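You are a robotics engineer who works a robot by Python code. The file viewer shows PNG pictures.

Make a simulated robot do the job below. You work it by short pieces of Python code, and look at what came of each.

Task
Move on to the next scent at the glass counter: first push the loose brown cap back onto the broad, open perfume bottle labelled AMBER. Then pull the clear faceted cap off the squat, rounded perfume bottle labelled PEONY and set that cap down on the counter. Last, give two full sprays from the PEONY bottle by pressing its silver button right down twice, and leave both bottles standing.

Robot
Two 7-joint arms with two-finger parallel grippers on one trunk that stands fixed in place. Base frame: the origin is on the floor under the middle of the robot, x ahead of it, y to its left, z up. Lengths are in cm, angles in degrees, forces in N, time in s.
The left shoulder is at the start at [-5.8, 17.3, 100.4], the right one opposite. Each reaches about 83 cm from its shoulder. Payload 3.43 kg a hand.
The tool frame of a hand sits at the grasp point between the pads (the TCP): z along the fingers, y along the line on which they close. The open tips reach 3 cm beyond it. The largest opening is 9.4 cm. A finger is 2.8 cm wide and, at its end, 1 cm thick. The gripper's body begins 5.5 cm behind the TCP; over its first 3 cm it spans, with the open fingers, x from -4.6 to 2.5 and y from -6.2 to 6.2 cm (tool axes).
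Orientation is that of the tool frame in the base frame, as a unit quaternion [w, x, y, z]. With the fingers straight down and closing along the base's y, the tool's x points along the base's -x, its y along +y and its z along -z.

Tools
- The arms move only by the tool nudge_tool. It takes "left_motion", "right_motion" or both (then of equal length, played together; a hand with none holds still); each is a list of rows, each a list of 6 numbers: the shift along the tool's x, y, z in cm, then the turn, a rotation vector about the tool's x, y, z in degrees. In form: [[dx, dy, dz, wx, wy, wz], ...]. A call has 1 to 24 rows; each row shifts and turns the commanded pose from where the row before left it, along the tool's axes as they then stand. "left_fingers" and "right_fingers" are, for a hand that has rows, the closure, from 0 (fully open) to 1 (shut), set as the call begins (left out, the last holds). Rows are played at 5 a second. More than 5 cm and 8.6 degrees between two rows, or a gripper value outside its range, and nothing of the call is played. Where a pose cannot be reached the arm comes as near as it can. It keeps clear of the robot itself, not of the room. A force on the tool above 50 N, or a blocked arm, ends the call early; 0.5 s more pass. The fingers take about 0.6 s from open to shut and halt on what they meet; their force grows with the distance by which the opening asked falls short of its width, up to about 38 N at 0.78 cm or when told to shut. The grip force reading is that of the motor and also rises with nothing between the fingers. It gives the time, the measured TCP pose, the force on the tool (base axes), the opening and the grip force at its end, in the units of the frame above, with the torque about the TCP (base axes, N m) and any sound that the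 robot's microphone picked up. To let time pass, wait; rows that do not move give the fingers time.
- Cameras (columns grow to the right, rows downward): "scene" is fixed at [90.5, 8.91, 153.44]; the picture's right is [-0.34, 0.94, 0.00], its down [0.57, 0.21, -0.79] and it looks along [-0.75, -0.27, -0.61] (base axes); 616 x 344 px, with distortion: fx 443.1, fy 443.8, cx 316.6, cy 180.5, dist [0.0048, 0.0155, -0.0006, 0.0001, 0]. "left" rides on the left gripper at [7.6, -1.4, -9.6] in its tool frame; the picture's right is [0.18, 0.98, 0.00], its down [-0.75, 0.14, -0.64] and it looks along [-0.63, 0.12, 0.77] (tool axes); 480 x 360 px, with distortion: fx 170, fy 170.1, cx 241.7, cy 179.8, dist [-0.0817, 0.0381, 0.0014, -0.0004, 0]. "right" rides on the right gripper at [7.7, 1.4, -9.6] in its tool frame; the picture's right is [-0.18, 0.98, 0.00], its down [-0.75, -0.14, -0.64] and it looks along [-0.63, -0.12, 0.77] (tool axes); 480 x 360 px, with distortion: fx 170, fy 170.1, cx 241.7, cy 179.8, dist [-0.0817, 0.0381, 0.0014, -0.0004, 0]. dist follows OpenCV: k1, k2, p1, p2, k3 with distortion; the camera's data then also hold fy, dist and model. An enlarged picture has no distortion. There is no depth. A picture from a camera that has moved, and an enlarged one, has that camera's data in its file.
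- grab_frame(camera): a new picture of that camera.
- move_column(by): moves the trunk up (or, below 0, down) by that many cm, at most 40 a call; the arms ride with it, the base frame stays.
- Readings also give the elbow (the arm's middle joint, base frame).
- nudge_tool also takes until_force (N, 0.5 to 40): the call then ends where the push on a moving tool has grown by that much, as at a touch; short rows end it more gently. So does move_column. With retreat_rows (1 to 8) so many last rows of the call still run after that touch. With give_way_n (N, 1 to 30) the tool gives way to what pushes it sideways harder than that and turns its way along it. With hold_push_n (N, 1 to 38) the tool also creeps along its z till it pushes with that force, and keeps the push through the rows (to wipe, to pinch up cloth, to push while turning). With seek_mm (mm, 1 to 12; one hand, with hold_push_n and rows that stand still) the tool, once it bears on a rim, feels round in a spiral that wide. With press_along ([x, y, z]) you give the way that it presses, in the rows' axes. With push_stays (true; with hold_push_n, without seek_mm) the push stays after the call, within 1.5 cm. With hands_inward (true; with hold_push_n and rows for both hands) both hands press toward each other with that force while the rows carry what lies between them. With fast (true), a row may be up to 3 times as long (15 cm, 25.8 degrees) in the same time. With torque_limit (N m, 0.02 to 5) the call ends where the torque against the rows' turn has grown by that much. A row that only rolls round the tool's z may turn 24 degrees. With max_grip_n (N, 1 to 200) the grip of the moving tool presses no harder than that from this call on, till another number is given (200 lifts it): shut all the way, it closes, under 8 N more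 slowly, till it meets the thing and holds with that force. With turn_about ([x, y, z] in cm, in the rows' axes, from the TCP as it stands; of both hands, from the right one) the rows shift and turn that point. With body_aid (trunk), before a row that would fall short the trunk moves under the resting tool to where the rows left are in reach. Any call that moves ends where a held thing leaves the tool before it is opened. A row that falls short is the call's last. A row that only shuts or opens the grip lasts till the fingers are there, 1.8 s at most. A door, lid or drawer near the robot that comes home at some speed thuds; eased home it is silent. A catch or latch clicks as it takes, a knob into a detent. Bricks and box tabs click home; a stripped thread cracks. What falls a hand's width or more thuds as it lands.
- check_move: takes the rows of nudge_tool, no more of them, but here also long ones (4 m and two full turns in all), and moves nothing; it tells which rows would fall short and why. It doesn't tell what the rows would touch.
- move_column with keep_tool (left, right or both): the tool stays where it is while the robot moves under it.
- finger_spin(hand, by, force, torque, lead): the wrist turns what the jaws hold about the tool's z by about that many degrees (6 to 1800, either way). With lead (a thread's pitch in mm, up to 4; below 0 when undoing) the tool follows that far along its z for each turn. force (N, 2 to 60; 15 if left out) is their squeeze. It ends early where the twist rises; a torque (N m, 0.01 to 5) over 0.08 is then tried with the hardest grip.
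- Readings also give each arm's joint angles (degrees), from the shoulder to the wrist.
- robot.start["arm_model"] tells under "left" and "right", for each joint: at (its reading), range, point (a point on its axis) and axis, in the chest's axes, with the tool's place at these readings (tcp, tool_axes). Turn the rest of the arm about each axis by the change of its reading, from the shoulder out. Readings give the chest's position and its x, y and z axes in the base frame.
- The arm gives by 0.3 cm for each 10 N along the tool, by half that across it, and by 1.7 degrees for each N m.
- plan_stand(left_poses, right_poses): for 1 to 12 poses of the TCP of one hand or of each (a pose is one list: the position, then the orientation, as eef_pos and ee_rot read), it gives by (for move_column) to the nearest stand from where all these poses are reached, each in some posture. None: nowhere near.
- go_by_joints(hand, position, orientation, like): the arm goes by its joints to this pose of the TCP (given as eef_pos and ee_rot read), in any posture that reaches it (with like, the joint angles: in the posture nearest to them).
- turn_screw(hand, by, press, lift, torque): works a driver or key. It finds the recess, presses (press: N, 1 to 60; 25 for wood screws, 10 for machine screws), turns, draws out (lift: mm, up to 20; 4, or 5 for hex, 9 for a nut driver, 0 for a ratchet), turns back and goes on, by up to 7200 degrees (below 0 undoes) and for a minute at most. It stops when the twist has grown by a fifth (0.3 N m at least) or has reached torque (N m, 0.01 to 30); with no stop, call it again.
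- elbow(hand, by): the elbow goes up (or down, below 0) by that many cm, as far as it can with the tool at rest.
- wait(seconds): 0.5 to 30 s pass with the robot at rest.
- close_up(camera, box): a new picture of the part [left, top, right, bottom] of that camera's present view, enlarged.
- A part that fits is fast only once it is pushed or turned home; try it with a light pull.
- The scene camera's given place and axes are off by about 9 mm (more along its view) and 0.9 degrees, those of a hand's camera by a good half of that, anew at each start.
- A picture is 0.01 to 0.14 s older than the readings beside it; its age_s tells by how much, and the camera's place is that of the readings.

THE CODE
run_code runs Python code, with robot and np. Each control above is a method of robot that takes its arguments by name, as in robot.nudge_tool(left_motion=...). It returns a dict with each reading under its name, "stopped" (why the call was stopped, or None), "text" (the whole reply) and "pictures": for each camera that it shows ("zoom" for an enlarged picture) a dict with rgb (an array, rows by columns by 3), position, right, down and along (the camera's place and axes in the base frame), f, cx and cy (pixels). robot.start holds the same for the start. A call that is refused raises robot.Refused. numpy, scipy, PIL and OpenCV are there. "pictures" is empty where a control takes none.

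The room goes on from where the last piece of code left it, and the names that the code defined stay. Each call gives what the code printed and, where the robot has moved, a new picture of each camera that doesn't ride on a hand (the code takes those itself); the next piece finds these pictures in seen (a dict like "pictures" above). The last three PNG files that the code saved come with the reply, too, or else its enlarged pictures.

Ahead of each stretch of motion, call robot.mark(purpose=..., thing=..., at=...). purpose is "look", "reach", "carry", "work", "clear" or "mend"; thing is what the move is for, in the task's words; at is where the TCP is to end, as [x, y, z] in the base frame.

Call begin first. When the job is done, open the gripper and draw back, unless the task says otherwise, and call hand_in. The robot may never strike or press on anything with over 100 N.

Request:
begin()

```text
The code runs in /workdir/runs/start0.
clock: 0.0
left_eef_pos: [29.43, 4.44, 123.07]
left_ee_rot: [0.0, 0.001, 1.0, 0.0]
left_contact_force: [-0.7, 0.3, -0.2]
left_moment: [0.0, 0.01, 0.01]
left_gripper_width: 9.4
left_gripper_force: 0.0
left_joint angles: [-52.9, 16.4, -11.6, 60.1, -18.3, 110.0, 34.7]
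left_elbow: [7.02, 18.57, 130.53]
right_eef_pos: [22.44, -19.5, 126.89]
right_ee_rot: [0.0, -0.001, 1.0, 0.0]
right_contact_force: [-0.6, -0.1, 0.6]
right_moment: [0.02, 0.01, 0.02]
right_gripper_width: 9.41
right_gripper_force: 0.1
right_joint angles: [28.1, -9.0, 51.3, 69.6, -16.2, 115.2, 14.3]
right_elbow: [-2.68, -24.89, 131.71]
trunk travel left (down, up): [-28.0, 5.5]
chest position: [-8.7, -0.02, 100.76]
chest axes: [[0.9898, 0.0, -0.1428], [0.0, 1.0, 0.0], [0.1428, 0.0, 0.9898]]
at 0 s; pictures: scene
```

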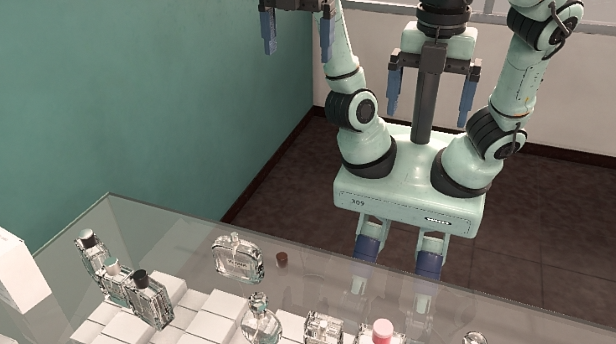

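```python
from PIL import Image
import json
print(robot.start.keys())
print(robot.start['arm_model'])
def save(p,name,scale=1):
    im=Image.fromarray(np.asarray(p['rgb']).astype(np.uint8))
    if scale!=1: im=im.resize((int(im.width*scale),int(im.height*scale)),Image.LANCZOS)
    im.save(name)
def info(p): return {k:v for k,v in p.items() if k!='rgb'}
r=robot.grab_frame(camera='left'); pl=r['pictures']['left']; save(pl,'l.png',2); print(info(pl))
r=robot.grab_frame(camera='right'); pr=r['pictures']['right']; save(pr,'r.png',2); print(info(pr))
r=robot.close_up(camera='scene',box=[180,210,420,344]); z=r['pictures']['zoom']; save(z,'z.png'); print(info(z), z['rgb'].shape)
```

```text
dict_keys(['stopped', 'text', 'clock', 'left_eef_pos', 'left_ee_rot', 'left_contact_force', 'left_moment', 'left_gripper_width', 'left_gripper_force', 'left_joint angles', 'left_elbow', 'right_eef_pos', 'right_ee_rot', 'right_contact_force', 'right_moment', 'right_gripper_width', 'right_gripper_force', 'right_joint angles', 'right_elbow', 'trunk travel left (down, up)', 'chest position', 'chest axes', 'pictures', 'arm_model'])
{'left': {'at': [-52.87, 16.41, -11.63, 60.09, -18.29, 110.0, 34.69], 'range': [[-129.0, 129.0], [-84.0, 118.0], [-147.0, 147.0], [2.0, 147.0], [-164.0, 164.0], [-115.0, 115.0], [-172.0, 172.0]], 'point': [[3.0, 11.92, -14.85], [3.0, 17.34, 0.0], [4.65, 18.48, 9.46], [11.08, 18.7, 31.38], [17.13, 15.18, 38.75], [31.62, 4.37, 47.84], [32.62, 4.37, 40.91]], 'axis': [[0.0, 0.3429, 0.9394], [0.7973, 0.567, -0.207], [-0.1705, -0.1174, -0.9784], [0.6642, 0.7198, -0.2021], [-0.716, 0.5345, -0.4491], [0.5631, 0.8224, 0.0812], [-0.143, 0.0002, 0.9897]], 'slides': [False, False, False, False, False, False, False], 'tcp': [34.56, 4.36, 27.55], 'tool_axes': [[-0.9897, -0.0002, -0.143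], [-0.0002, 1.0, -0.0003], [0.143, -0.0002, -0.9897]]}, 'right': {'at': [28.11, -9.02, 51.27, 69.6, -16.15, 115.16, 14.3], 'range': [[-129.0, 129.0], [-84.0, 118.0], [-147.0, 147.0], [2.0, 147.0], [-164.0, 164.0], [-115.0, 115.0], [-172.0, 172.0]], 'point': [[3.0, -11.92, -14.85], [3.0, -17.34, 0.0], [1.66, -19.95, 9.22], [1.78, -24.82, 31.54], [7.88, -24.01, 39.63], [24.22, -19.47, 50.68], [25.22, -19.47, 43.75]], 'axis': [[0.0, 0.3429, -0.9394], [0.4712, 0.8286, 0.3025], [-0.1382, -0.2693, 0.9531], [-0.3847, 0.9014, 0.1989], [0.8072, 0.224, 0.5461], [-0.245, 0.9689, -0.0354], [0.1429, 0.0, -0.9898]], 'slides': [False, False, False, False, False, False, False], 'tcp': [27.15, -19.47, 30.39], 'tool_axes': [[-0.9898, -0.0004, -0.1429], [-0.0004, 1.0, -0.0001], [0.1429, 0.0, -0.9898]]}}
{'position': array([ 21.95,   2.91, 132.81]), 'right': array([-0.1842,  0.9829,  0.0012]), 'down': array([0.7539, 0.1405, 0.6419]), 'along': array([ 0.6307,  0.1192, -0.7669]), 'f': 170.0, 'cx': 241.7, 'cy': 179.8, 'fy': 170.1, 'dist': array([-0.0817,  0.0381,  0.0014, -0.0004,  0.    ]), 'model': 'radial', 'age_s': 0.048}
{'position': array([ 14.87, -18.04, 136.72]), 'right': array([ 0.1843,  0.9829, -0.0012]), 'down': array([ 0.7538, -0.1405,  0.642 ]), 'along': array([ 0.6307, -0.1192, -0.7668]), 'f': 170.0, 'cx': 241.7, 'cy': 179.8, 'fy': 170.1, 'dist': array([-0.0817,  0.0381,  0.0014, -0.0004,  0.    ]), 'model': 'radial', 'age_s': 0.036}
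{'position': array([ 90.5 ,   8.91, 153.44]), 'right': array([-0.3415,  0.9399,  0.    ]), 'down': array([ 0.5716,  0.2077, -0.7938]), 'along': array([-0.7461, -0.2711, -0.6082]), 'f': 1137.8, 'cx': 350.4, 'cy': -74.1, 'age_s': 0.111} (346, 616, 3)
at 0 s; pictures: l.png, r.png, z.png
```

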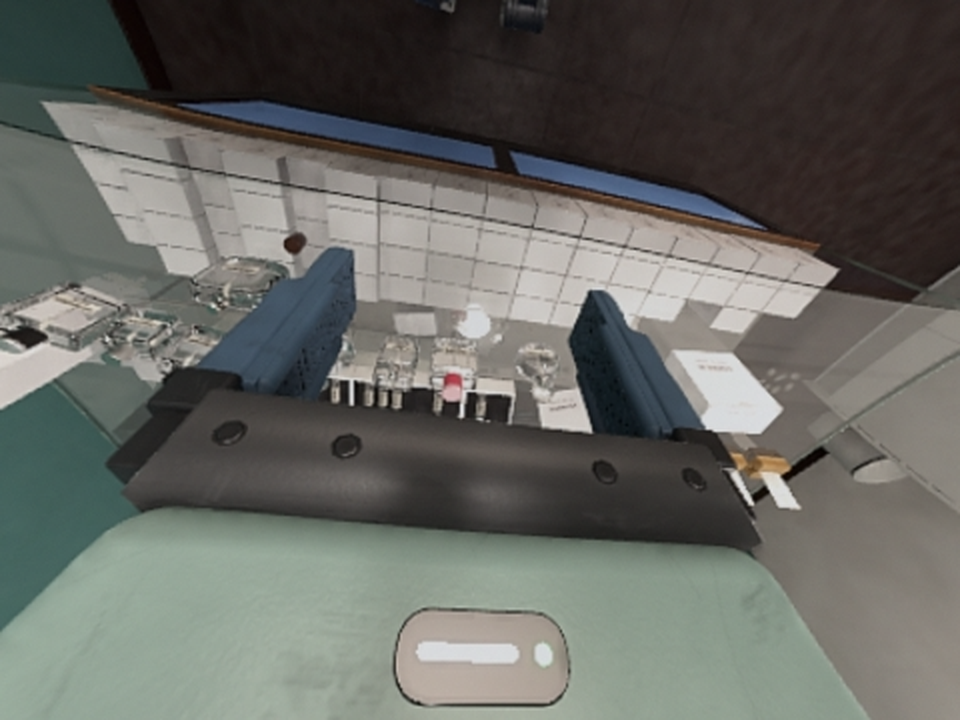

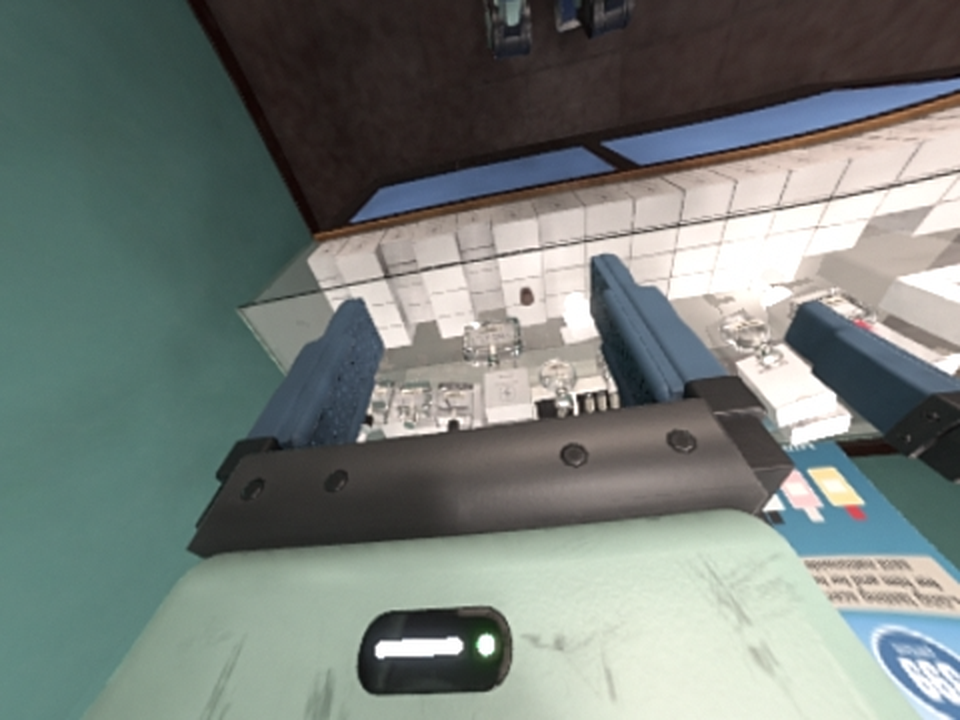

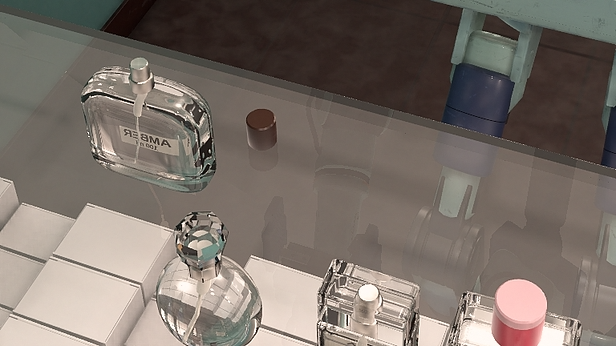

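```python
def cu(cam,box,name=None,rot=False,scale=1):
    r=robot.close_up(camera=cam,box=box); z=r['pictures']['zoom']
    if name:
        im=Image.fromarray(np.asarray(z['rgb']).astype(np.uint8))
        if scale!=1: im=im.resize((int(im.width*scale),int(im.height*scale)),Image.LANCZOS)
        if rot: im=im.rotate(180)
        im.save(name)
    return z
z1=cu('left',[230,155,310,215],'a.png',scale=2); print(info(z1))
z2=cu('right',[235,150,315,210],'b.png',scale=2); print(info(z2))
z3=cu('right',[340,135,440,210],'c.png',scale=2); print(info(z3))
```

```text
{'position': array([ 21.95,   2.91, 132.81]), 'right': array([-0.1842,  0.9829,  0.0012]), 'down': array([0.7539, 0.1405, 0.6419]), 'along': array([ 0.6307,  0.1192, -0.7669]), 'f': 1000.0, 'cx': 70.3, 'cy': 148.5, 'age_s': 0.048}
{'position': array([ 14.87, -18.04, 136.72]), 'right': array([ 0.1843,  0.9829, -0.0012]), 'down': array([ 0.7538, -0.1405,  0.642 ]), 'along': array([ 0.6307, -0.1192, -0.7668]), 'f': 998.1, 'cx': 40.5, 'cy': 178.4, 'age_s': 0.036}
{'position': array([ 14.87, -18.04, 136.72]), 'right': array([ 0.1843,  0.9829, -0.0012]), 'down': array([ 0.7538, -0.1405,  0.642 ]), 'along': array([ 0.6307, -0.1192, -0.7668]), 'f': 772.7, 'cx': -458.3, 'cy': 215.0, 'age_s': 0.036}
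at 0 s; pictures: a.png, b.png, c.png
```

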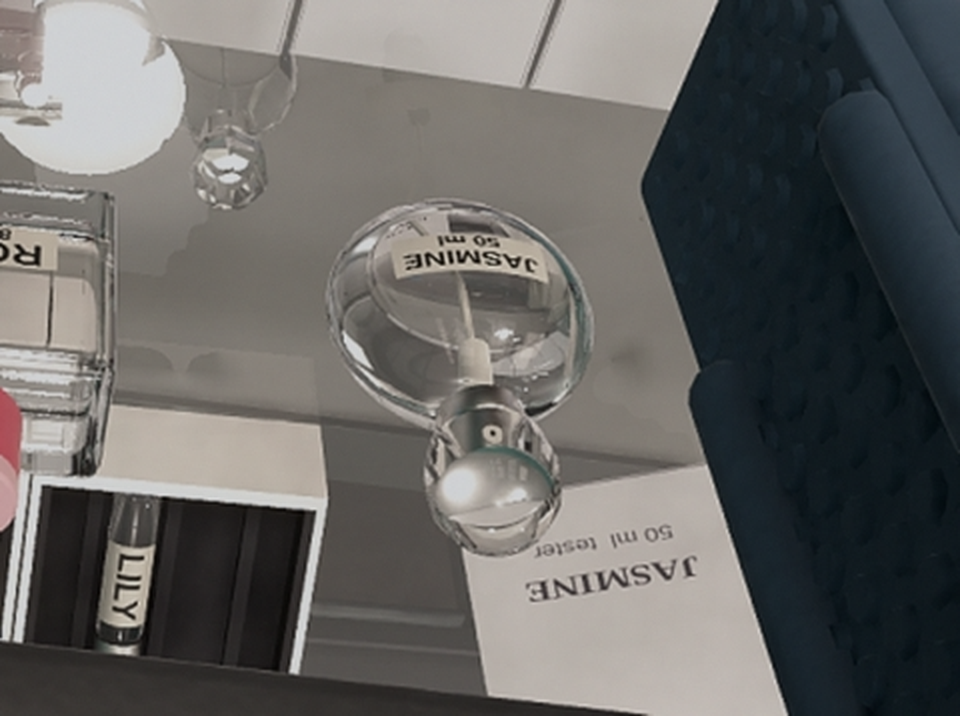

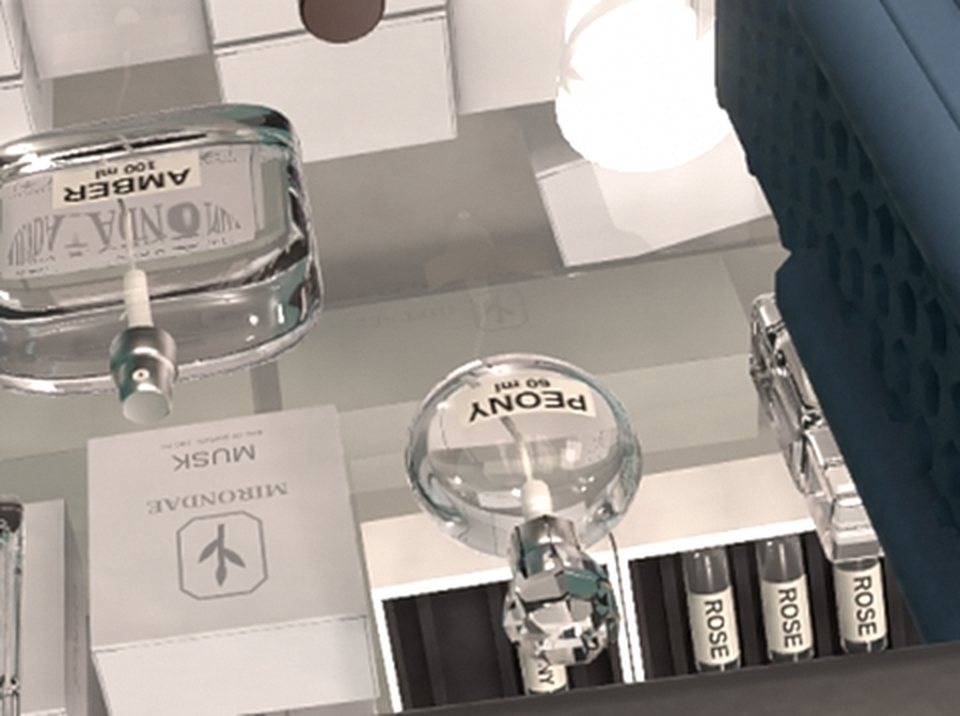

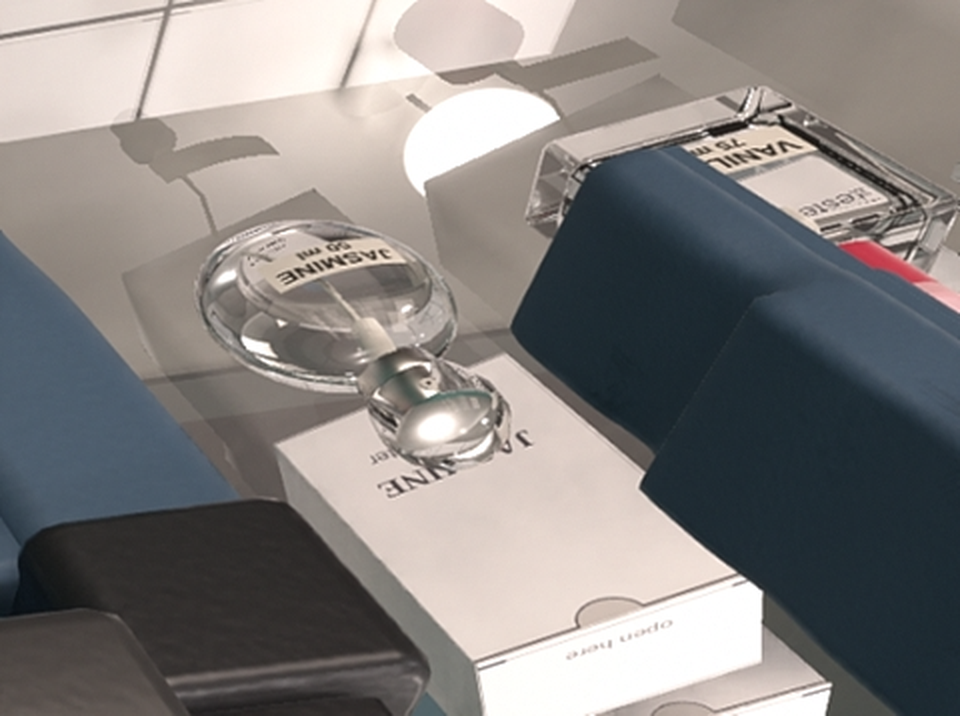

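```python
s1=cu('scene',[200,225,302,282],'a.png',scale=2); print(info(s1))
s2=cu('scene',[210,287,312,344],'b.png',scale=2); print(info(s2))
s3=cu('scene',[0,190,260,344],'c.png',scale=2); print(info(s3))
```

```text
{'position': array([ 90.5 ,   8.91, 153.44]), 'right': array([-0.3415,  0.9399,  0.    ]), 'down': array([ 0.5716,  0.2077, -0.7938]), 'along': array([-0.7461, -0.2711, -0.6082]), 'f': 2676.6, 'cx': 704.3, 'cy': -267.4, 'age_s': 0.111}
{'position': array([ 90.5 ,   8.91, 153.44]), 'right': array([-0.3415,  0.9399,  0.    ]), 'down': array([ 0.5716,  0.2077, -0.7938]), 'along': array([-0.7461, -0.2711, -0.6082]), 'f': 2676.6, 'cx': 643.7, 'cy': -640.8, 'age_s': 0.111}
{'position': array([ 90.5 ,   8.91, 153.44]), 'right': array([-0.3415,  0.9399,  0.    ]), 'down': array([ 0.5716,  0.2077, -0.7938]), 'along': array([-0.7461, -0.2711, -0.6082]), 'f': 999.3, 'cx': 723.8, 'cy': -21.6, 'age_s': 0.111}
at 0 s; pictures: a.png, b.png, c.png
```

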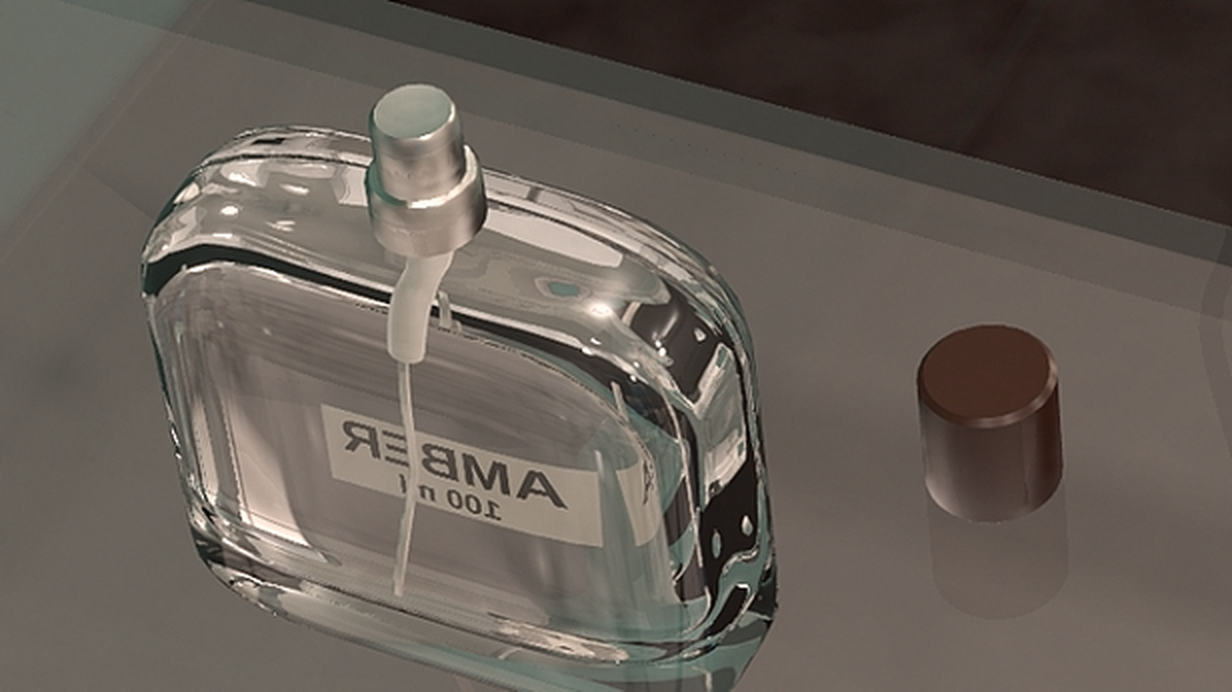

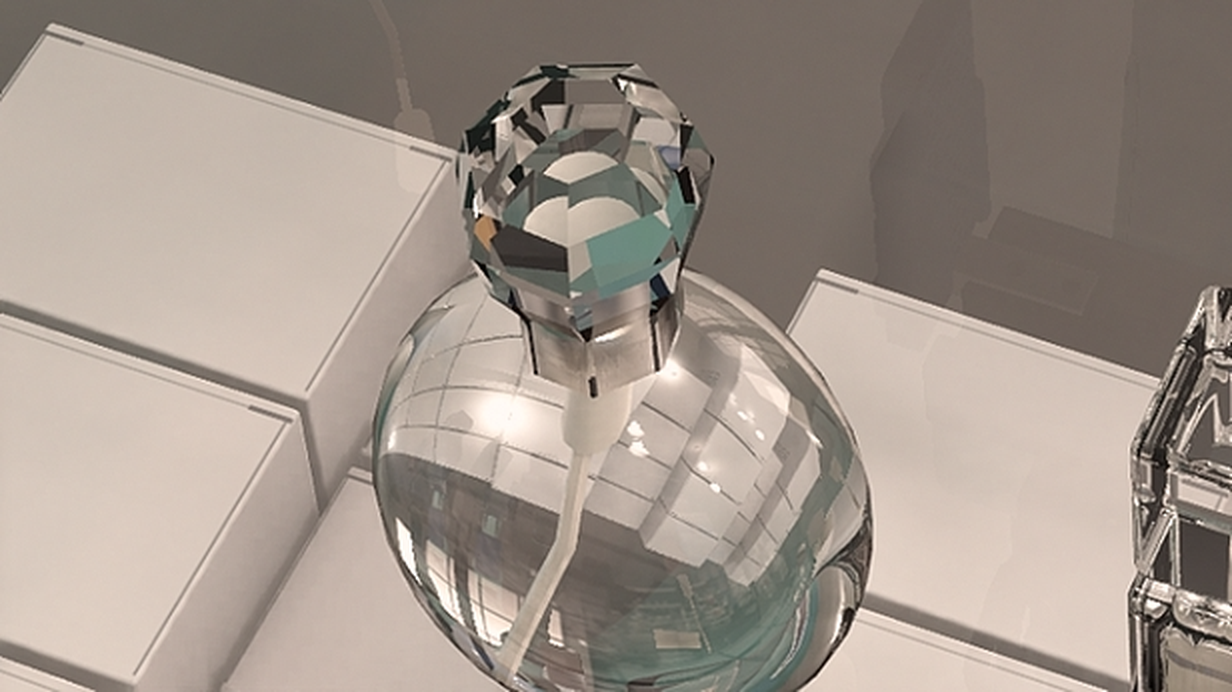

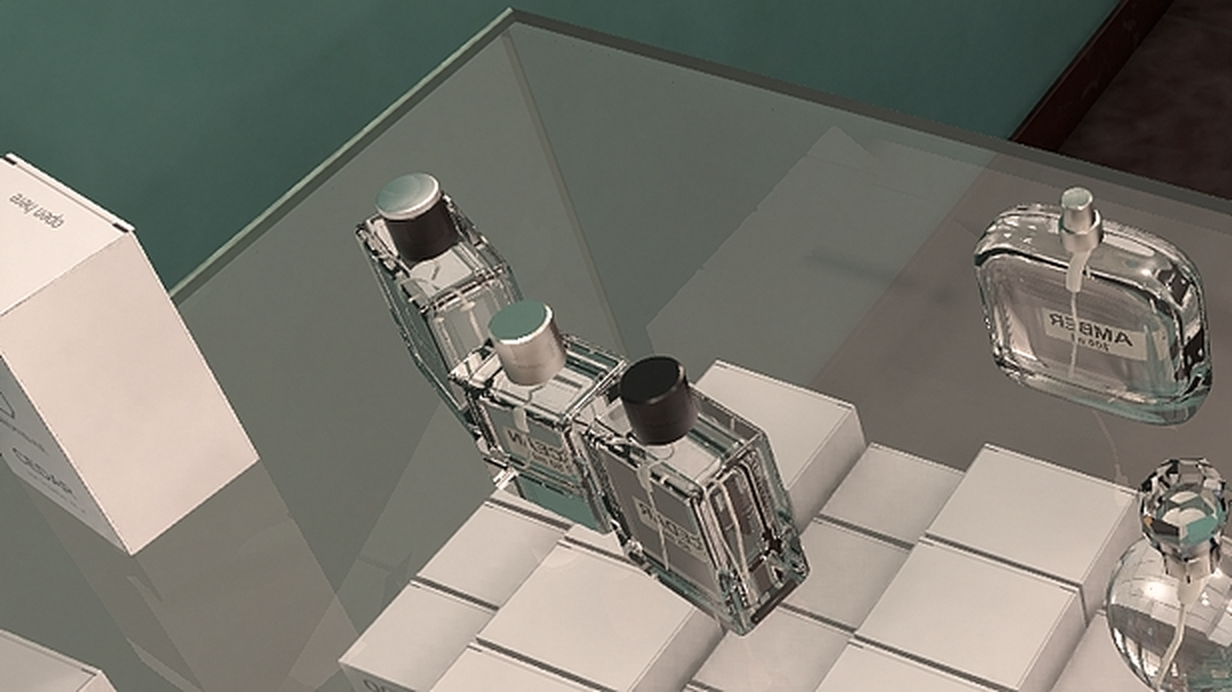

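```python
r1=cu('right',[215,135,295,195],'a.png',scale=2); print(info(r1))
l1=cu('left',[85,105,165,165],'b.png',scale=2); print(info(l1))
l2=cu('left',[150,150,250,225],'c.png',scale=2); print(info(l2))
```

```text
{'position': array([ 14.87, -18.04, 136.72]), 'right': array([ 0.1843,  0.9829, -0.0012]), 'down': array([ 0.7538, -0.1405,  0.642 ]), 'along': array([ 0.6307, -0.1192, -0.7668]), 'f': 1001.9, 'cx': 160.0, 'cy': 268.0, 'age_s': 0.036}
{'position': array([ 21.95,   2.91, 132.81]), 'right': array([-0.1842,  0.9829,  0.0012]), 'down': array([0.7539, 0.1405, 0.6419]), 'along': array([ 0.6307,  0.1192, -0.7669]), 'f': 949.3, 'cx': 914.9, 'cy': 440.3, 'age_s': 0.048}
{'position': array([ 21.95,   2.91, 132.81]), 'right': array([-0.1842,  0.9829,  0.0012]), 'down': array([0.7539, 0.1405, 0.6419]), 'along': array([ 0.6307,  0.1192, -0.7669]), 'f': 793.0, 'cx': 439.8, 'cy': 142.9, 'age_s': 0.048}
at 0 s; pictures: a.png, b.png, c.png
```

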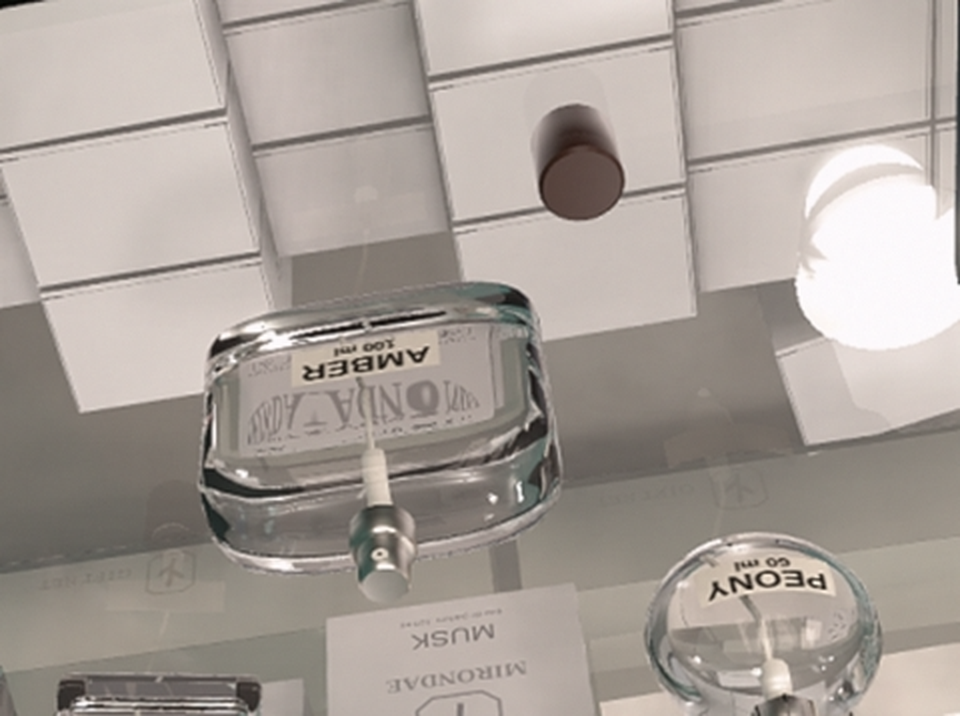

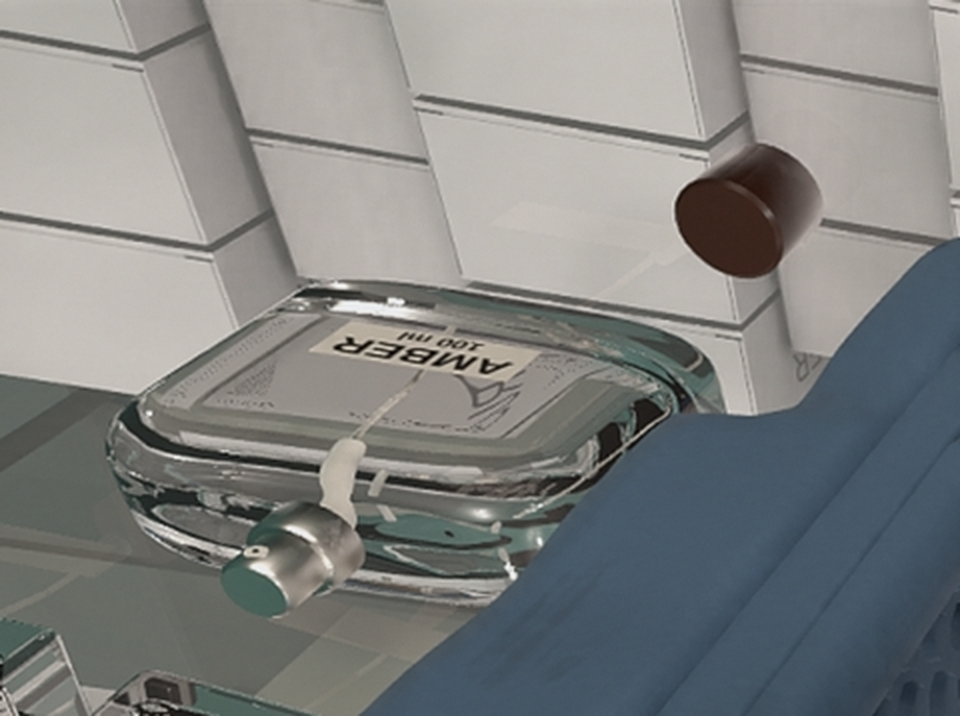

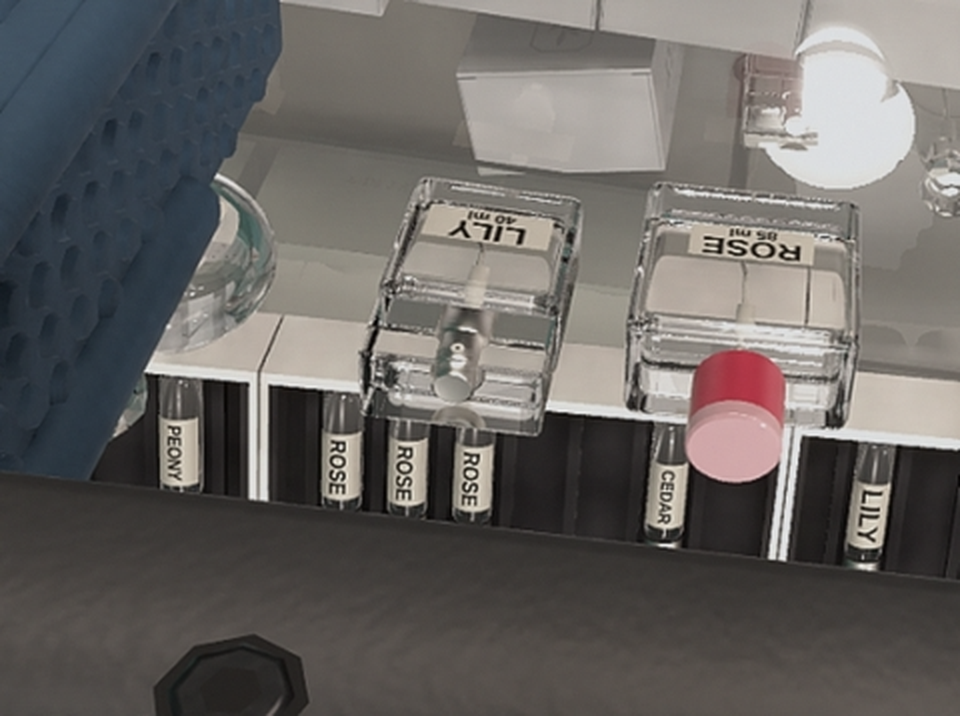

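```python
def ray(z,u,v,s=2):
    u=(u+0.5)/s-0.5; v=(v+0.5)/s-0.5
    d=np.array(z['along'])+np.array(z['right'])*(u-z['cx'])/z['f']+np.array(z['down'])*(v-z['cy'])/z['f']
    return np.array(z['position'],float), d/np.linalg.norm(d)
def tri(rays):
    A=np.zeros((3,3));b=np.zeros(3)
    for o,d in rays:
        M=np.eye(3)-np.outer(d,d);A+=M;b+=M@o
    p=np.linalg.solve(A,b)
    return p.round(2),[round(float(np.linalg.norm(np.cross(p-o,d))),2) for o,d in rays]
def proj(z,p,s=2):
    d=np.array(p,float)-z['position']; k=d@z['along']
    return np.array([(z['cx']+z['f']*(d@z['right'])/k+0.5)*s-0.5,(z['cy']+z['f']*(d@z['down'])/k+0.5)*s-0.5])
def atz(r,zz):
    o,d=r; return (o+d*(zz-o[2])/d[2]).round(2)
capr=[ray(s1,988,373),ray(r1,582,182),ray(l1,728,228)]
ambr=[ray(s1,413,111),ray(r1,385,585),ray(l1,254,589)]
for n,R in (('cap',capr),('amber',ambr)):
    print(n,tri(R),tri(R[1:]),tri(R[:2]),tri(R[::2]))
print('amber tube',tri([ray(s1,406,358),ray(r1,373,450),ray(l1,350,442)]))
print('peony cap',tri([ray(s2,585,175),ray(z2,560,610)]))
print('peony body',tri([ray(s2,622,495),ray(z2,523,458)]))
print('jasmine cap',tri([ray(z1,493,485),ray(z3,440,410)]))
print('jasmine body',tri([ray(z1,460,312),ray(z3,326,305)]))
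print('lily',tri([ray(z,368,293,1),ray(l2,453,387)]))
print('rose',tri([ray(z,521,301,1),ray(l2,733,445)]))
```

```text
cap (array([ 40.48, -16.34,  93.88]), [0.38, 0.21, 0.44]) (array([ 40.29, -16.45,  94.31]), [0.27, 0.27]) (array([ 40.36, -16.23,  93.57]), [0.16, 0.16]) (array([ 40.63, -16.24,  94.1 ]), [0.37, 0.37])
amber (array([ 45.43, -22.25, 101.92]), [0.3, 0.17, 0.37]) (array([ 45.19, -22.25, 102.28]), [0.23, 0.23]) (array([ 45.36, -22.18, 101.67]), [0.11, 0.11]) (array([ 45.52, -22.17, 102.07]), [0.31, 0.31])
amber tube (array([ 45.3 , -22.87,  96.9 ]), [0.34, 0.47, 0.69])
peony cap (array([ 55.48, -12.81, 100.55]), [0.03, 0.03])
peony body (array([ 55.7 , -12.75,  94.42]), [0.05, 0.05])
jasmine cap (array([ 51.64,  16.64, 100.83]), [0.43, 0.43])
jasmine body (array([51.48, 16.52, 95.3 ]), [0.27, 0.27])
lily (array([55.17, -3.11, 99.62]), [0.21, 0.21])
rose (array([ 54.16,   5.01, 101.49]), [0.22, 0.22])
at 0 s; pictures: none, as the robot has not moved
```

```python
g1=cu('scene',[320,0,570,140],'a.png',scale=2)
g2=cu('scene',[220,0,400,100],'b.png',scale=2)
g3=cu('right',[360,120,480,260],'c.png',scale=2)
from scipy.spatial.transform import Rotation as Rot, Slerp
def q2R(q): return Rot.from_quat([q[1],q[2],q[3],q[0]]).as_matrix()
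def R2q(R):
    q=Rot.from_matrix(R).as_quat(); return [float(q[3]),float(q[0]),float(q[1]),float(q[2])]
def ori(yaw,down,camup=True):
    # tool z points along heading yaw, 'down' degrees below the level; y is level
    y=np.radians(yaw);d=np.radians(down)
    zz=np.array([np.cos(y)*np.cos(d),np.sin(y)*np.cos(d),-np.sin(d)])
    xx=np.array([np.cos(y)*np.sin(d),np.sin(y)*np.sin(d),np.cos(d)])
    if not camup: xx=-xx
    return np.column_stack([xx,np.cross(zz,xx),zz])
for nm,p in (('cap',[40.4,-16.3,95.3]),('amber',[45.4,-22.2,107]),('peony',[55.6,-12.8,102]),('peonyup',[55.6,-12.8,107])):
    for yaw,dn,cup in ((0,90,False),(0,90,True),(0,75,False),(0,60,False),(45,60,False),(45,45,False),(45,45,True)):
        try:
            r=robot.plan_stand(right_poses=[p+R2q(ori(yaw,dn,cup))])
            print(nm,yaw,dn,cup,r['text'])
        except robot.Refused as e: print(nm,e)
```

```text
cap 0 90 False by: 0.0
cap 0 90 True by: 0.0
cap 0 75 False by: 0.0
cap 0 60 False by: 0.0
cap 45 60 False by: 0.0
cap 45 45 False by: 0.0
cap 45 45 True by: 0.0
amber 0 90 False by: 0.0
amber 0 90 True by: 0.0
amber 0 75 False by: 0.0
amber 0 60 False by: 0.0
amber 45 60 False by: 0.0
amber 45 45 False by: 0.0
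amber 45 45 True by: 0.0
peony 0 90 False by: None
peony 0 90 True by: None
peony 0 75 False by: None
peony 0 60 False by: 0.0
peony 45 60 False by: 0.0
peony 45 45 False by: 0.0
peony 45 45 True by: 0.0
peonyup 0 90 False by: None
peonyup 0 90 True by: None
peonyup 0 75 False by: None
peonyup 0 60 False by: 0.0
peonyup 45 60 False by: None
peonyup 45 45 False by: 0.0
peonyup 45 45 True by: 0.0
at 0 s; pictures: scene, a.png, b.png, c.png
```

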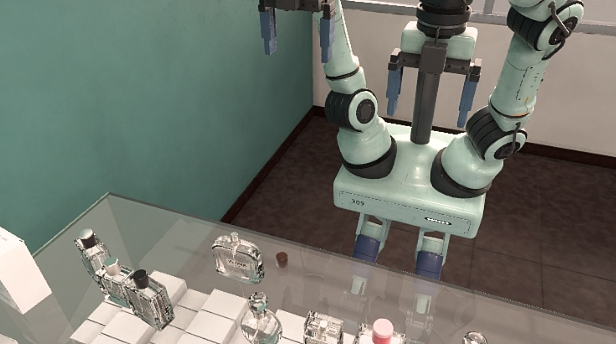

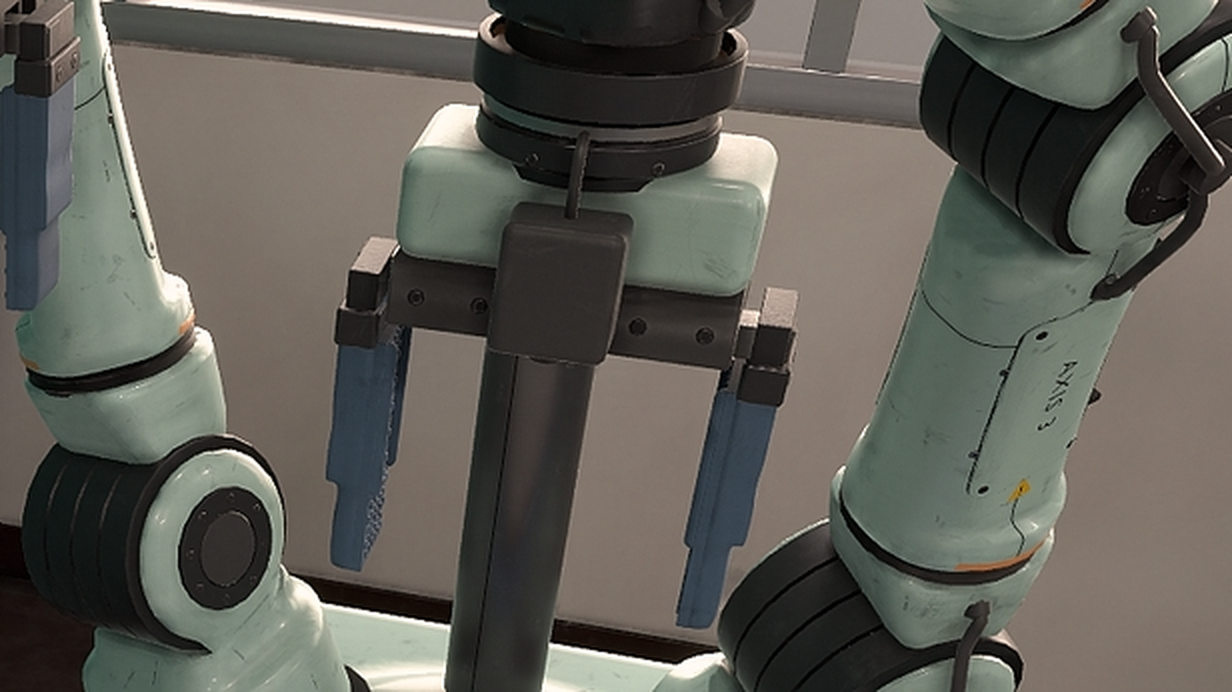

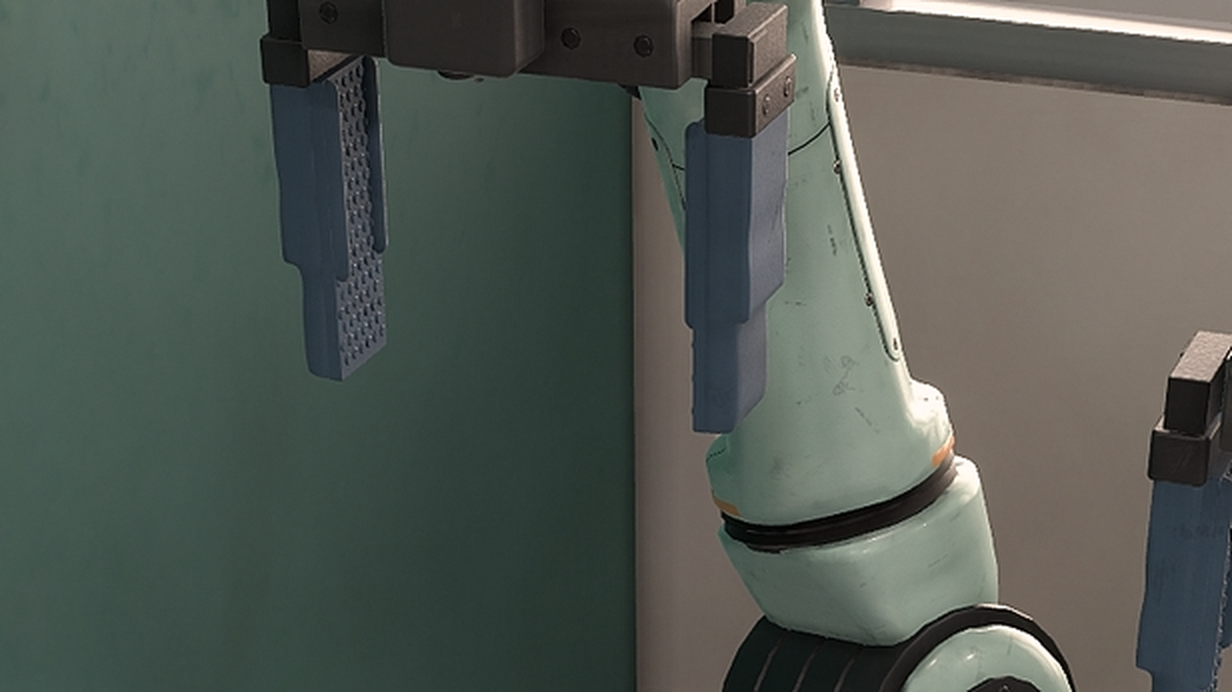

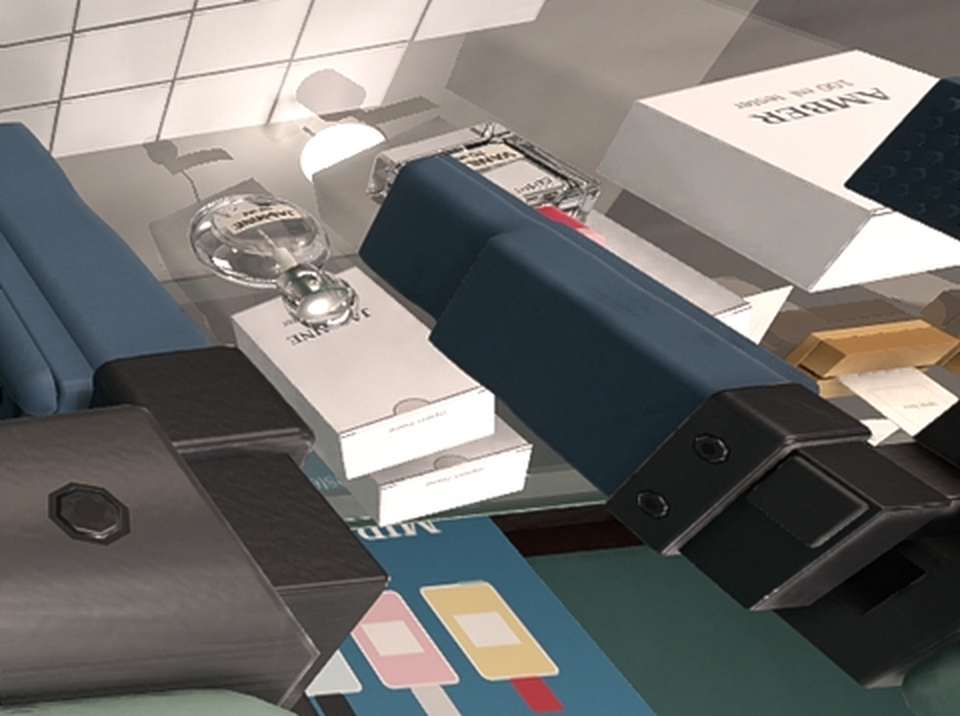

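```python
ST=dict(robot.start)
def upd(r):
    for k,v in r.items():
        if k!='pictures': ST[k]=v
    return r
def pose(h): return np.array(ST[h+'_eef_pos'],float), q2R(ST[h+'_ee_rot'])
def rows_from(poses):
    rows=[]
    for (p0,R0),(p1,R1) in zip(poses[:-1],poses[1:]):
        rows.append([float(x) for x in np.r_[R0.T@(np.array(p1)-np.array(p0)),np.degrees(Rot.from_matrix(R0.T@R1).as_rotvec())]])
    return rows
DOWN=ori(0,90,False)
# other things
print('cedar top',atz(ray(s3,652,381),102),'wall',)
sc=robot.start['pictures']['scene']
print(atz(ray(sc,232,222,1),0),atz(ray(sc,315,115,1),0))
print('edge',atz(ray(s3,511,10),91.7),atz(ray(s3,1230,197),91.7),atz(ray(sc,615,330,1),91.7))
r4=cu('right',[175,175,255,235],'a.png',scale=2)
pR,RR=pose('right');pL,RL=pose('left')
r=robot.check_move(right_motion=rows_from([(pR,RR),([40.4,-16.3,102],DOWN),([40.4,-16.3,95.3],DOWN),([40.4,-16.3,107],DOWN),([45.4,-22.2,107.5],DOWN),([45.4,-22.2,103],DOWN)]))
print(r['text'])
```

```text
cedar top [ 58.11 -30.93 102.  ] wall
[-50.53 -88.     0.  ] [-168.75  -86.49    0.  ]
edge [ 34.47 -60.41  91.7 ] [ 34.3 -21.7  91.7] [35.3  39.35 91.7 ]
every row is in reach
at 0 s; pictures: scene, a.png
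```

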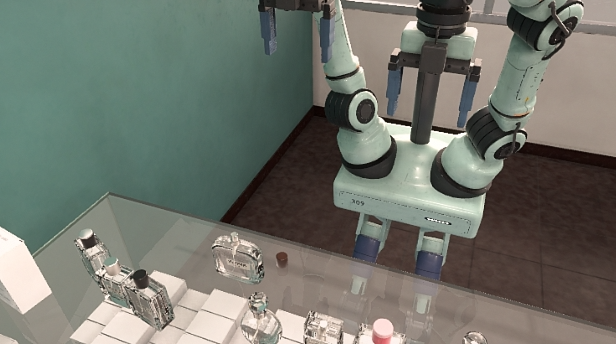

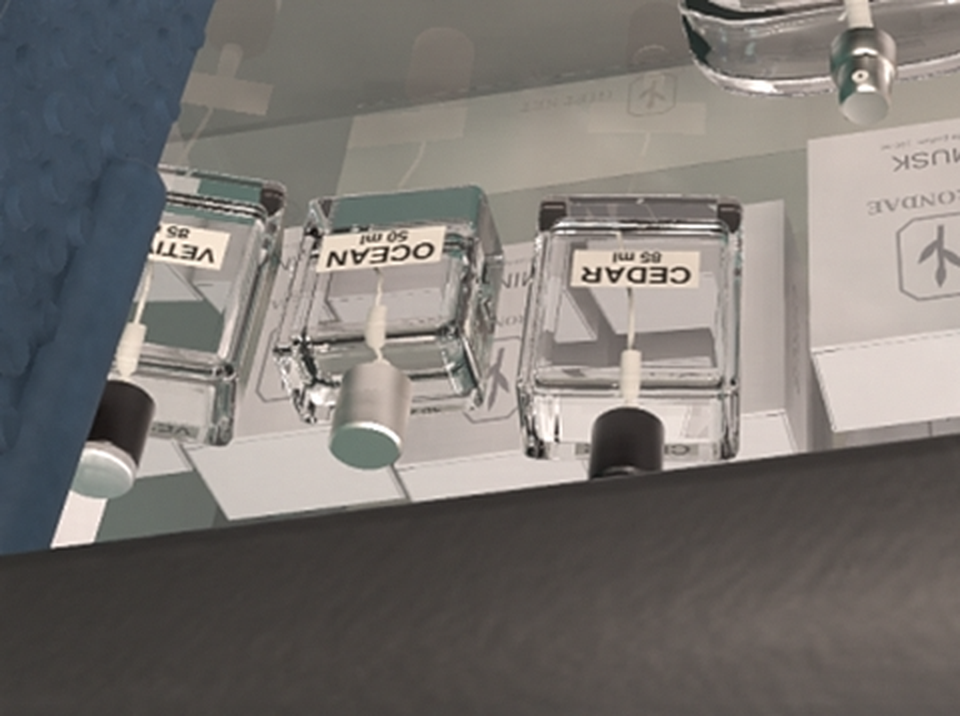

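```python
from scipy.optimize import least_squares
AM=robot.start['arm_model']
def fk(h,q,allp=False):
    m=AM[h];R=np.eye(3);t=np.zeros(3);pts=[]
    for i in range(7):
        a=np.array(m['axis'][i]);a=a/np.linalg.norm(a);p=np.array(m['point'][i])
        pts.append(R@p+t)
        Ri=Rot.from_rotvec(a*np.radians(q[i]-m['at'][i])).as_matrix()
        t=R@(p-Ri@p)+t;R=R@Ri
    C=np.array(ST['chest axes']).T;c=np.array(ST['chest position'])
    P=C@(R@np.array(m['tcp'])+t)+c;RR=C@R@np.array(m['tool_axes']).T
    if allp: return P,RR,[C@p+c for p in pts]
    return P,RR
def ik(h,p,R,q0,w=0.003):
    lo,hi=np.array(AM[h]['range']).T
    q0=np.clip(q0,lo+.1,hi-.1)
    def f(q):
        P,Q=fk(h,q); return np.r_[P-p,np.degrees(Rot.from_matrix(Q.T@R).as_rotvec())*0.3,(q-q0)*w]
    s=least_squares(f,q0,bounds=(lo,hi)); return s.x,np.linalg.norm(s.fun[:6])
print(fk('right',ST['right_joint angles']),fk('left',ST['left_joint angles']))
PB=np.array([55.6,-12.8,94.7]);PC=np.array([55.55,-12.8,100.6])
RLg=ori(-17,22);pLg=PB-1.6*RLg[:,2]
for q0 in ([-52,60,-11,60,-18,40,-140],[-52,60,-11,60,-18,40,160],[-52,60,-11,60,160,-40,20],[-52,60,-60,60,-120,-40,0]):
    q,e=ik('left',pLg,RLg,np.array(q0,float));print(q.round(0),round(e,2),fk('left',q,True)[2][3].round(1))
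for yaw,dn in ((60,45),(70,40),(75,35)):
  RRg=ori(yaw,dn);pRg=PC-1.5*RRg[:,2]
  for q0 in ([28,40,51,50,-16,70,-100],[28,40,51,50,-16,70,130]):
    q,e=ik('right',pRg,RRg,np.array(q0,float));print(yaw,dn,q.round(0),round(e,2),fk('right',q,True)[2][3].round(1))
  print(robot.plan_stand(right_poses=[list(pRg)+R2q(RRg),list(pRg+[0,0,4])+R2q(RRg)],left_poses=[list(pLg)+R2q(RLg)]*2)['text'])
```

```text
(array([ 22.50685173, -19.49347438, 126.96008364]), array([[-1.00010983e+00, -7.86671434e-04, -4.69920395e-04],
       [-7.76106465e-04,  9.99999472e-01, -7.37294902e-04],
       [ 4.70492630e-04, -7.78734050e-04, -1.00010978e+00]])) (array([ 29.42214216,   4.31813644, 123.10608546]), array([[-1.00002522e+00,  5.01983781e-04,  5.19736601e-04],
       [ 5.42586614e-04,  9.99999864e-01, -3.20025651e-04],
       [-5.19950208e-04, -3.88102117e-04, -1.00002532e+00]]))
[ -67.   62.  -57.   92.   -0.  -20. -151.] 0.01 [ 11.3  -2.6 119.4]
[-57.  53. -38.  92.  22. -22. 172.] 0.0 [ 14.1   2.5 121.2]
[-72.  70. -67.  92. 164.  21.  54.] 0.01 [  9.7  -5.7 117.2]
[ -59.   54.  -41.   92. -160.   22.   -4.] 0.01 [ 13.8   1.8 121.1]
60 45 [  44.   61.   97.   92.  -90.   57. -172.] 7.32 [ 17.8 -38.8 106.4]
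60 45 [ 27.  42.  53.  63. -18.  56. 126.] 0.0 [ 18.5 -32.6 115.6]
by: 0.0
70 40 [  48.   58.   93.   97.  -90.   43. -172.] 9.92 [ 16.2 -40.1 107.4]
70 40 [ 27.  48.  57.  54. -16.  65. 114.] 0.0 [ 20.1 -32.6 112.6]
by: None
75 35 [  51.   53.   86.  100.  -90.   28. -172.] 11.13 [ 14.8 -40.8 109.4]
75 35 [ 27.  52.  60.  48. -13.  71. 107.] 0.0 [ 21.1 -32.4 110.6]
by: None
at 0 s; pictures: scene
```

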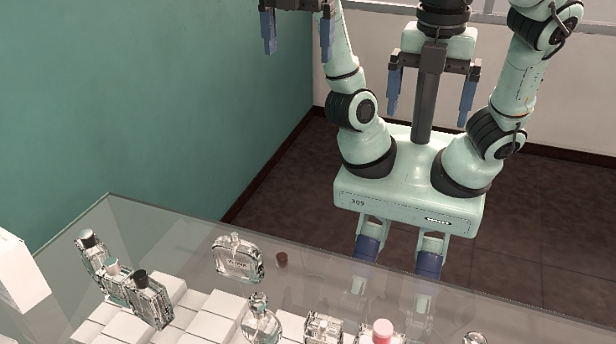

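```python
def Rz(a): return Rot.from_euler('z',a,degrees=True).as_matrix()
def swing(p0,R0,p1,R1,ts,rollsign=None):
    # orientation = swing of tool z + roll about tool z
    z0,z1=R0[:,2],R1[:,2];ax=np.cross(z0,z1);s=np.linalg.norm(ax);ang=np.arctan2(s,z0@z1)
    ax=ax/s if s>1e-9 else np.zeros(3)
    Rs=Rot.from_rotvec(ax*ang).as_matrix()@R0
    M=Rs.T@R1;roll=np.degrees(np.arctan2(M[1,0],M[0,0]))
    if rollsign and roll*rollsign<0: roll+=360*rollsign
    return [(np.array(p0)*(1-t)+np.array(p1)*t,Rot.from_rotvec(ax*ang*t).as_matrix()@R0@Rz(roll*t)) for t in ts],roll
pLpre=pLg-8*RLg[:,2]
for sg in (1,-1):
    L,roll=swing(pL,RL,pLpre,RLg,np.linspace(0,1,9),sg);L.append((pLg,RLg))
    print(roll,robot.check_move(left_motion=rows_from(L))['text'])
    for yaw,dn in ((60,40),(45,45),(10,50)):
        RRg=ori(yaw,dn);pRg=PC-1.5*RRg[:,2]
        Rr,roll=swing(pR,RR,pRg-5*RRg[:,2],RRg,np.linspace(0,1,9));Rr.append((pRg,RRg))
        print(yaw,dn,roll,robot.check_move(left_motion=rows_from(L+[L[-1]]),right_motion=rows_from(Rr+[(pRg+[0,0,4],RRg)]))['text'])
```

```text
196.885408479171 every row is in reach
60 40 120.11459152082902 every row is in reach
45 45 135.114591520829 every row is in reach
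10 50 170.114591520829 every row is in reach
-163.114591520829 every row is in reach
60 40 120.11459152082902 every row is in reach
45 45 135.114591520829 every row is in reach
10 50 170.114591520829 every row is in reach
at 0 s; pictures: scene
```

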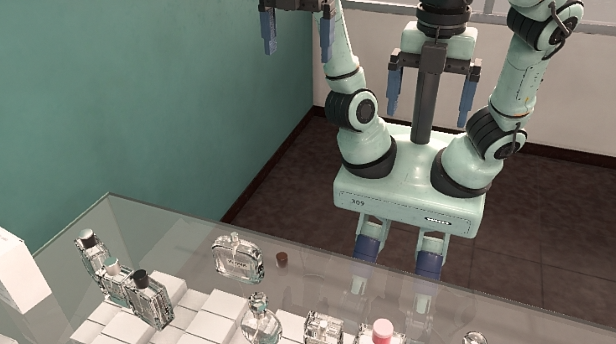

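```python
def ease(n):
    t=np.linspace(0,1,n+1); return 0.35*t+0.65*(1-np.cos(np.pi*t))/2
def bez(P,ts):
    from math import comb
    P=np.array(P,float);n=len(P)-1
    tt=np.linspace(0,1,400);C=np.array([sum(comb(n,i)*t**i*(1-t)**(n-i)*P[i] for i in range(n+1)) for t in tt])
    s=np.r_[0,np.cumsum(np.linalg.norm(np.diff(C,axis=0),axis=1))];s/=s[-1]
    return np.array([[np.interp(t,s,C[:,k]) for k in range(3)] for t in ts])
def path(h,ctrl,R1=None,n=10,rollsign=None,start=None,rfrac=1.0):
    p0,R0=start if start is not None else pose(h)
    if R1 is None:R1=R0
    ts=ease(n);P=bez([p0]+list(ctrl),ts)
    O,_=swing(p0,R0,p0,R1,np.clip(ts/rfrac,0,1),rollsign)
    return [(P[i],O[i][1]) for i in range(n+1)]
def mx(rows):
    a=np.array(rows);return np.linalg.norm(a[:,:3],axis=1).max().round(2),np.linalg.norm(a[:,3:],axis=1).max().round(2)
rows=rows_from(path('right',[[40.4,-16.3,114],[40.4,-16.3,100.0]],DOWN,n=11));print(mx(rows))
robot.mark(purpose='reach',thing='loose brown cap',at=[40.4,-16.3,95.3])
r=upd(robot.nudge_tool(right_motion=rows,right_fingers=0.52));print(r['text'],r['pictures'].keys())
h0=robot.grab_frame(camera='right')['pictures']['right'];save(h0,'a.png',2)
h1=cu('right',[170,90,330,210],'b.png',scale=2);print(info(h1))
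s4=cu('scene',[220,195,350,275],'c.png',scale=2)
P1=pose('right')
```

```text
(np.float64(4.2), np.float64(0.01))
clock: 2.8
left_eef_pos: [29.43, 4.44, 123.07]
left_ee_rot: [0.0, 0.001, 1.0, 0.0]
left_contact_force: [-0.1, -1.0, 1.0]
left_moment: [0.02, 0.04, 0.03]
left_gripper_width: 9.4
left_gripper_force: 0.0
left_joint angles: [-52.9, 16.5, -11.6, 59.9, -18.3, 110.1, 34.7]
left_elbow: [6.71, 18.81, 130.12]
right_eef_pos: [40.43, -16.13, 100.0]
right_ee_rot: [0.0, -0.001, 1.0, -0.001]
right_contact_force: [0.2, 0.2, -0.8]
right_moment: [-0.04, -0.05, -0.01]
right_gripper_width: 4.52
right_gripper_force: 0.1
right_joint angles: [22.1, 27.3, 51.2, 85.2, -43.1, 81.5, 33.0]
right_elbow: [14.35, -30.65, 122.43]
right joints allow a turn about the tool's z of: [150.0, -220.0]
trunk travel left (down, up): [-28.0, 5.5]
chest position: [-8.72, -0.02, 100.72]
chest axes: [[0.9897, 0.0, -0.143], [0.0, 1.0, 0.0], [0.143, 0.0, 0.9897]] dict_keys([])
{'position': array([ 32.8 , -14.82, 109.83]), 'right': array([0.1832, 0.9831, 0.    ]), 'down': array([ 0.754 , -0.1405,  0.6417]), 'along': array([ 0.6308, -0.1176, -0.767 ]), 'f': 491.0, 'cx': 214.2, 'cy': 269.5, 'age_s': 0.047}
at 3 s; pictures: scene, a.png, b.png, c.png
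```

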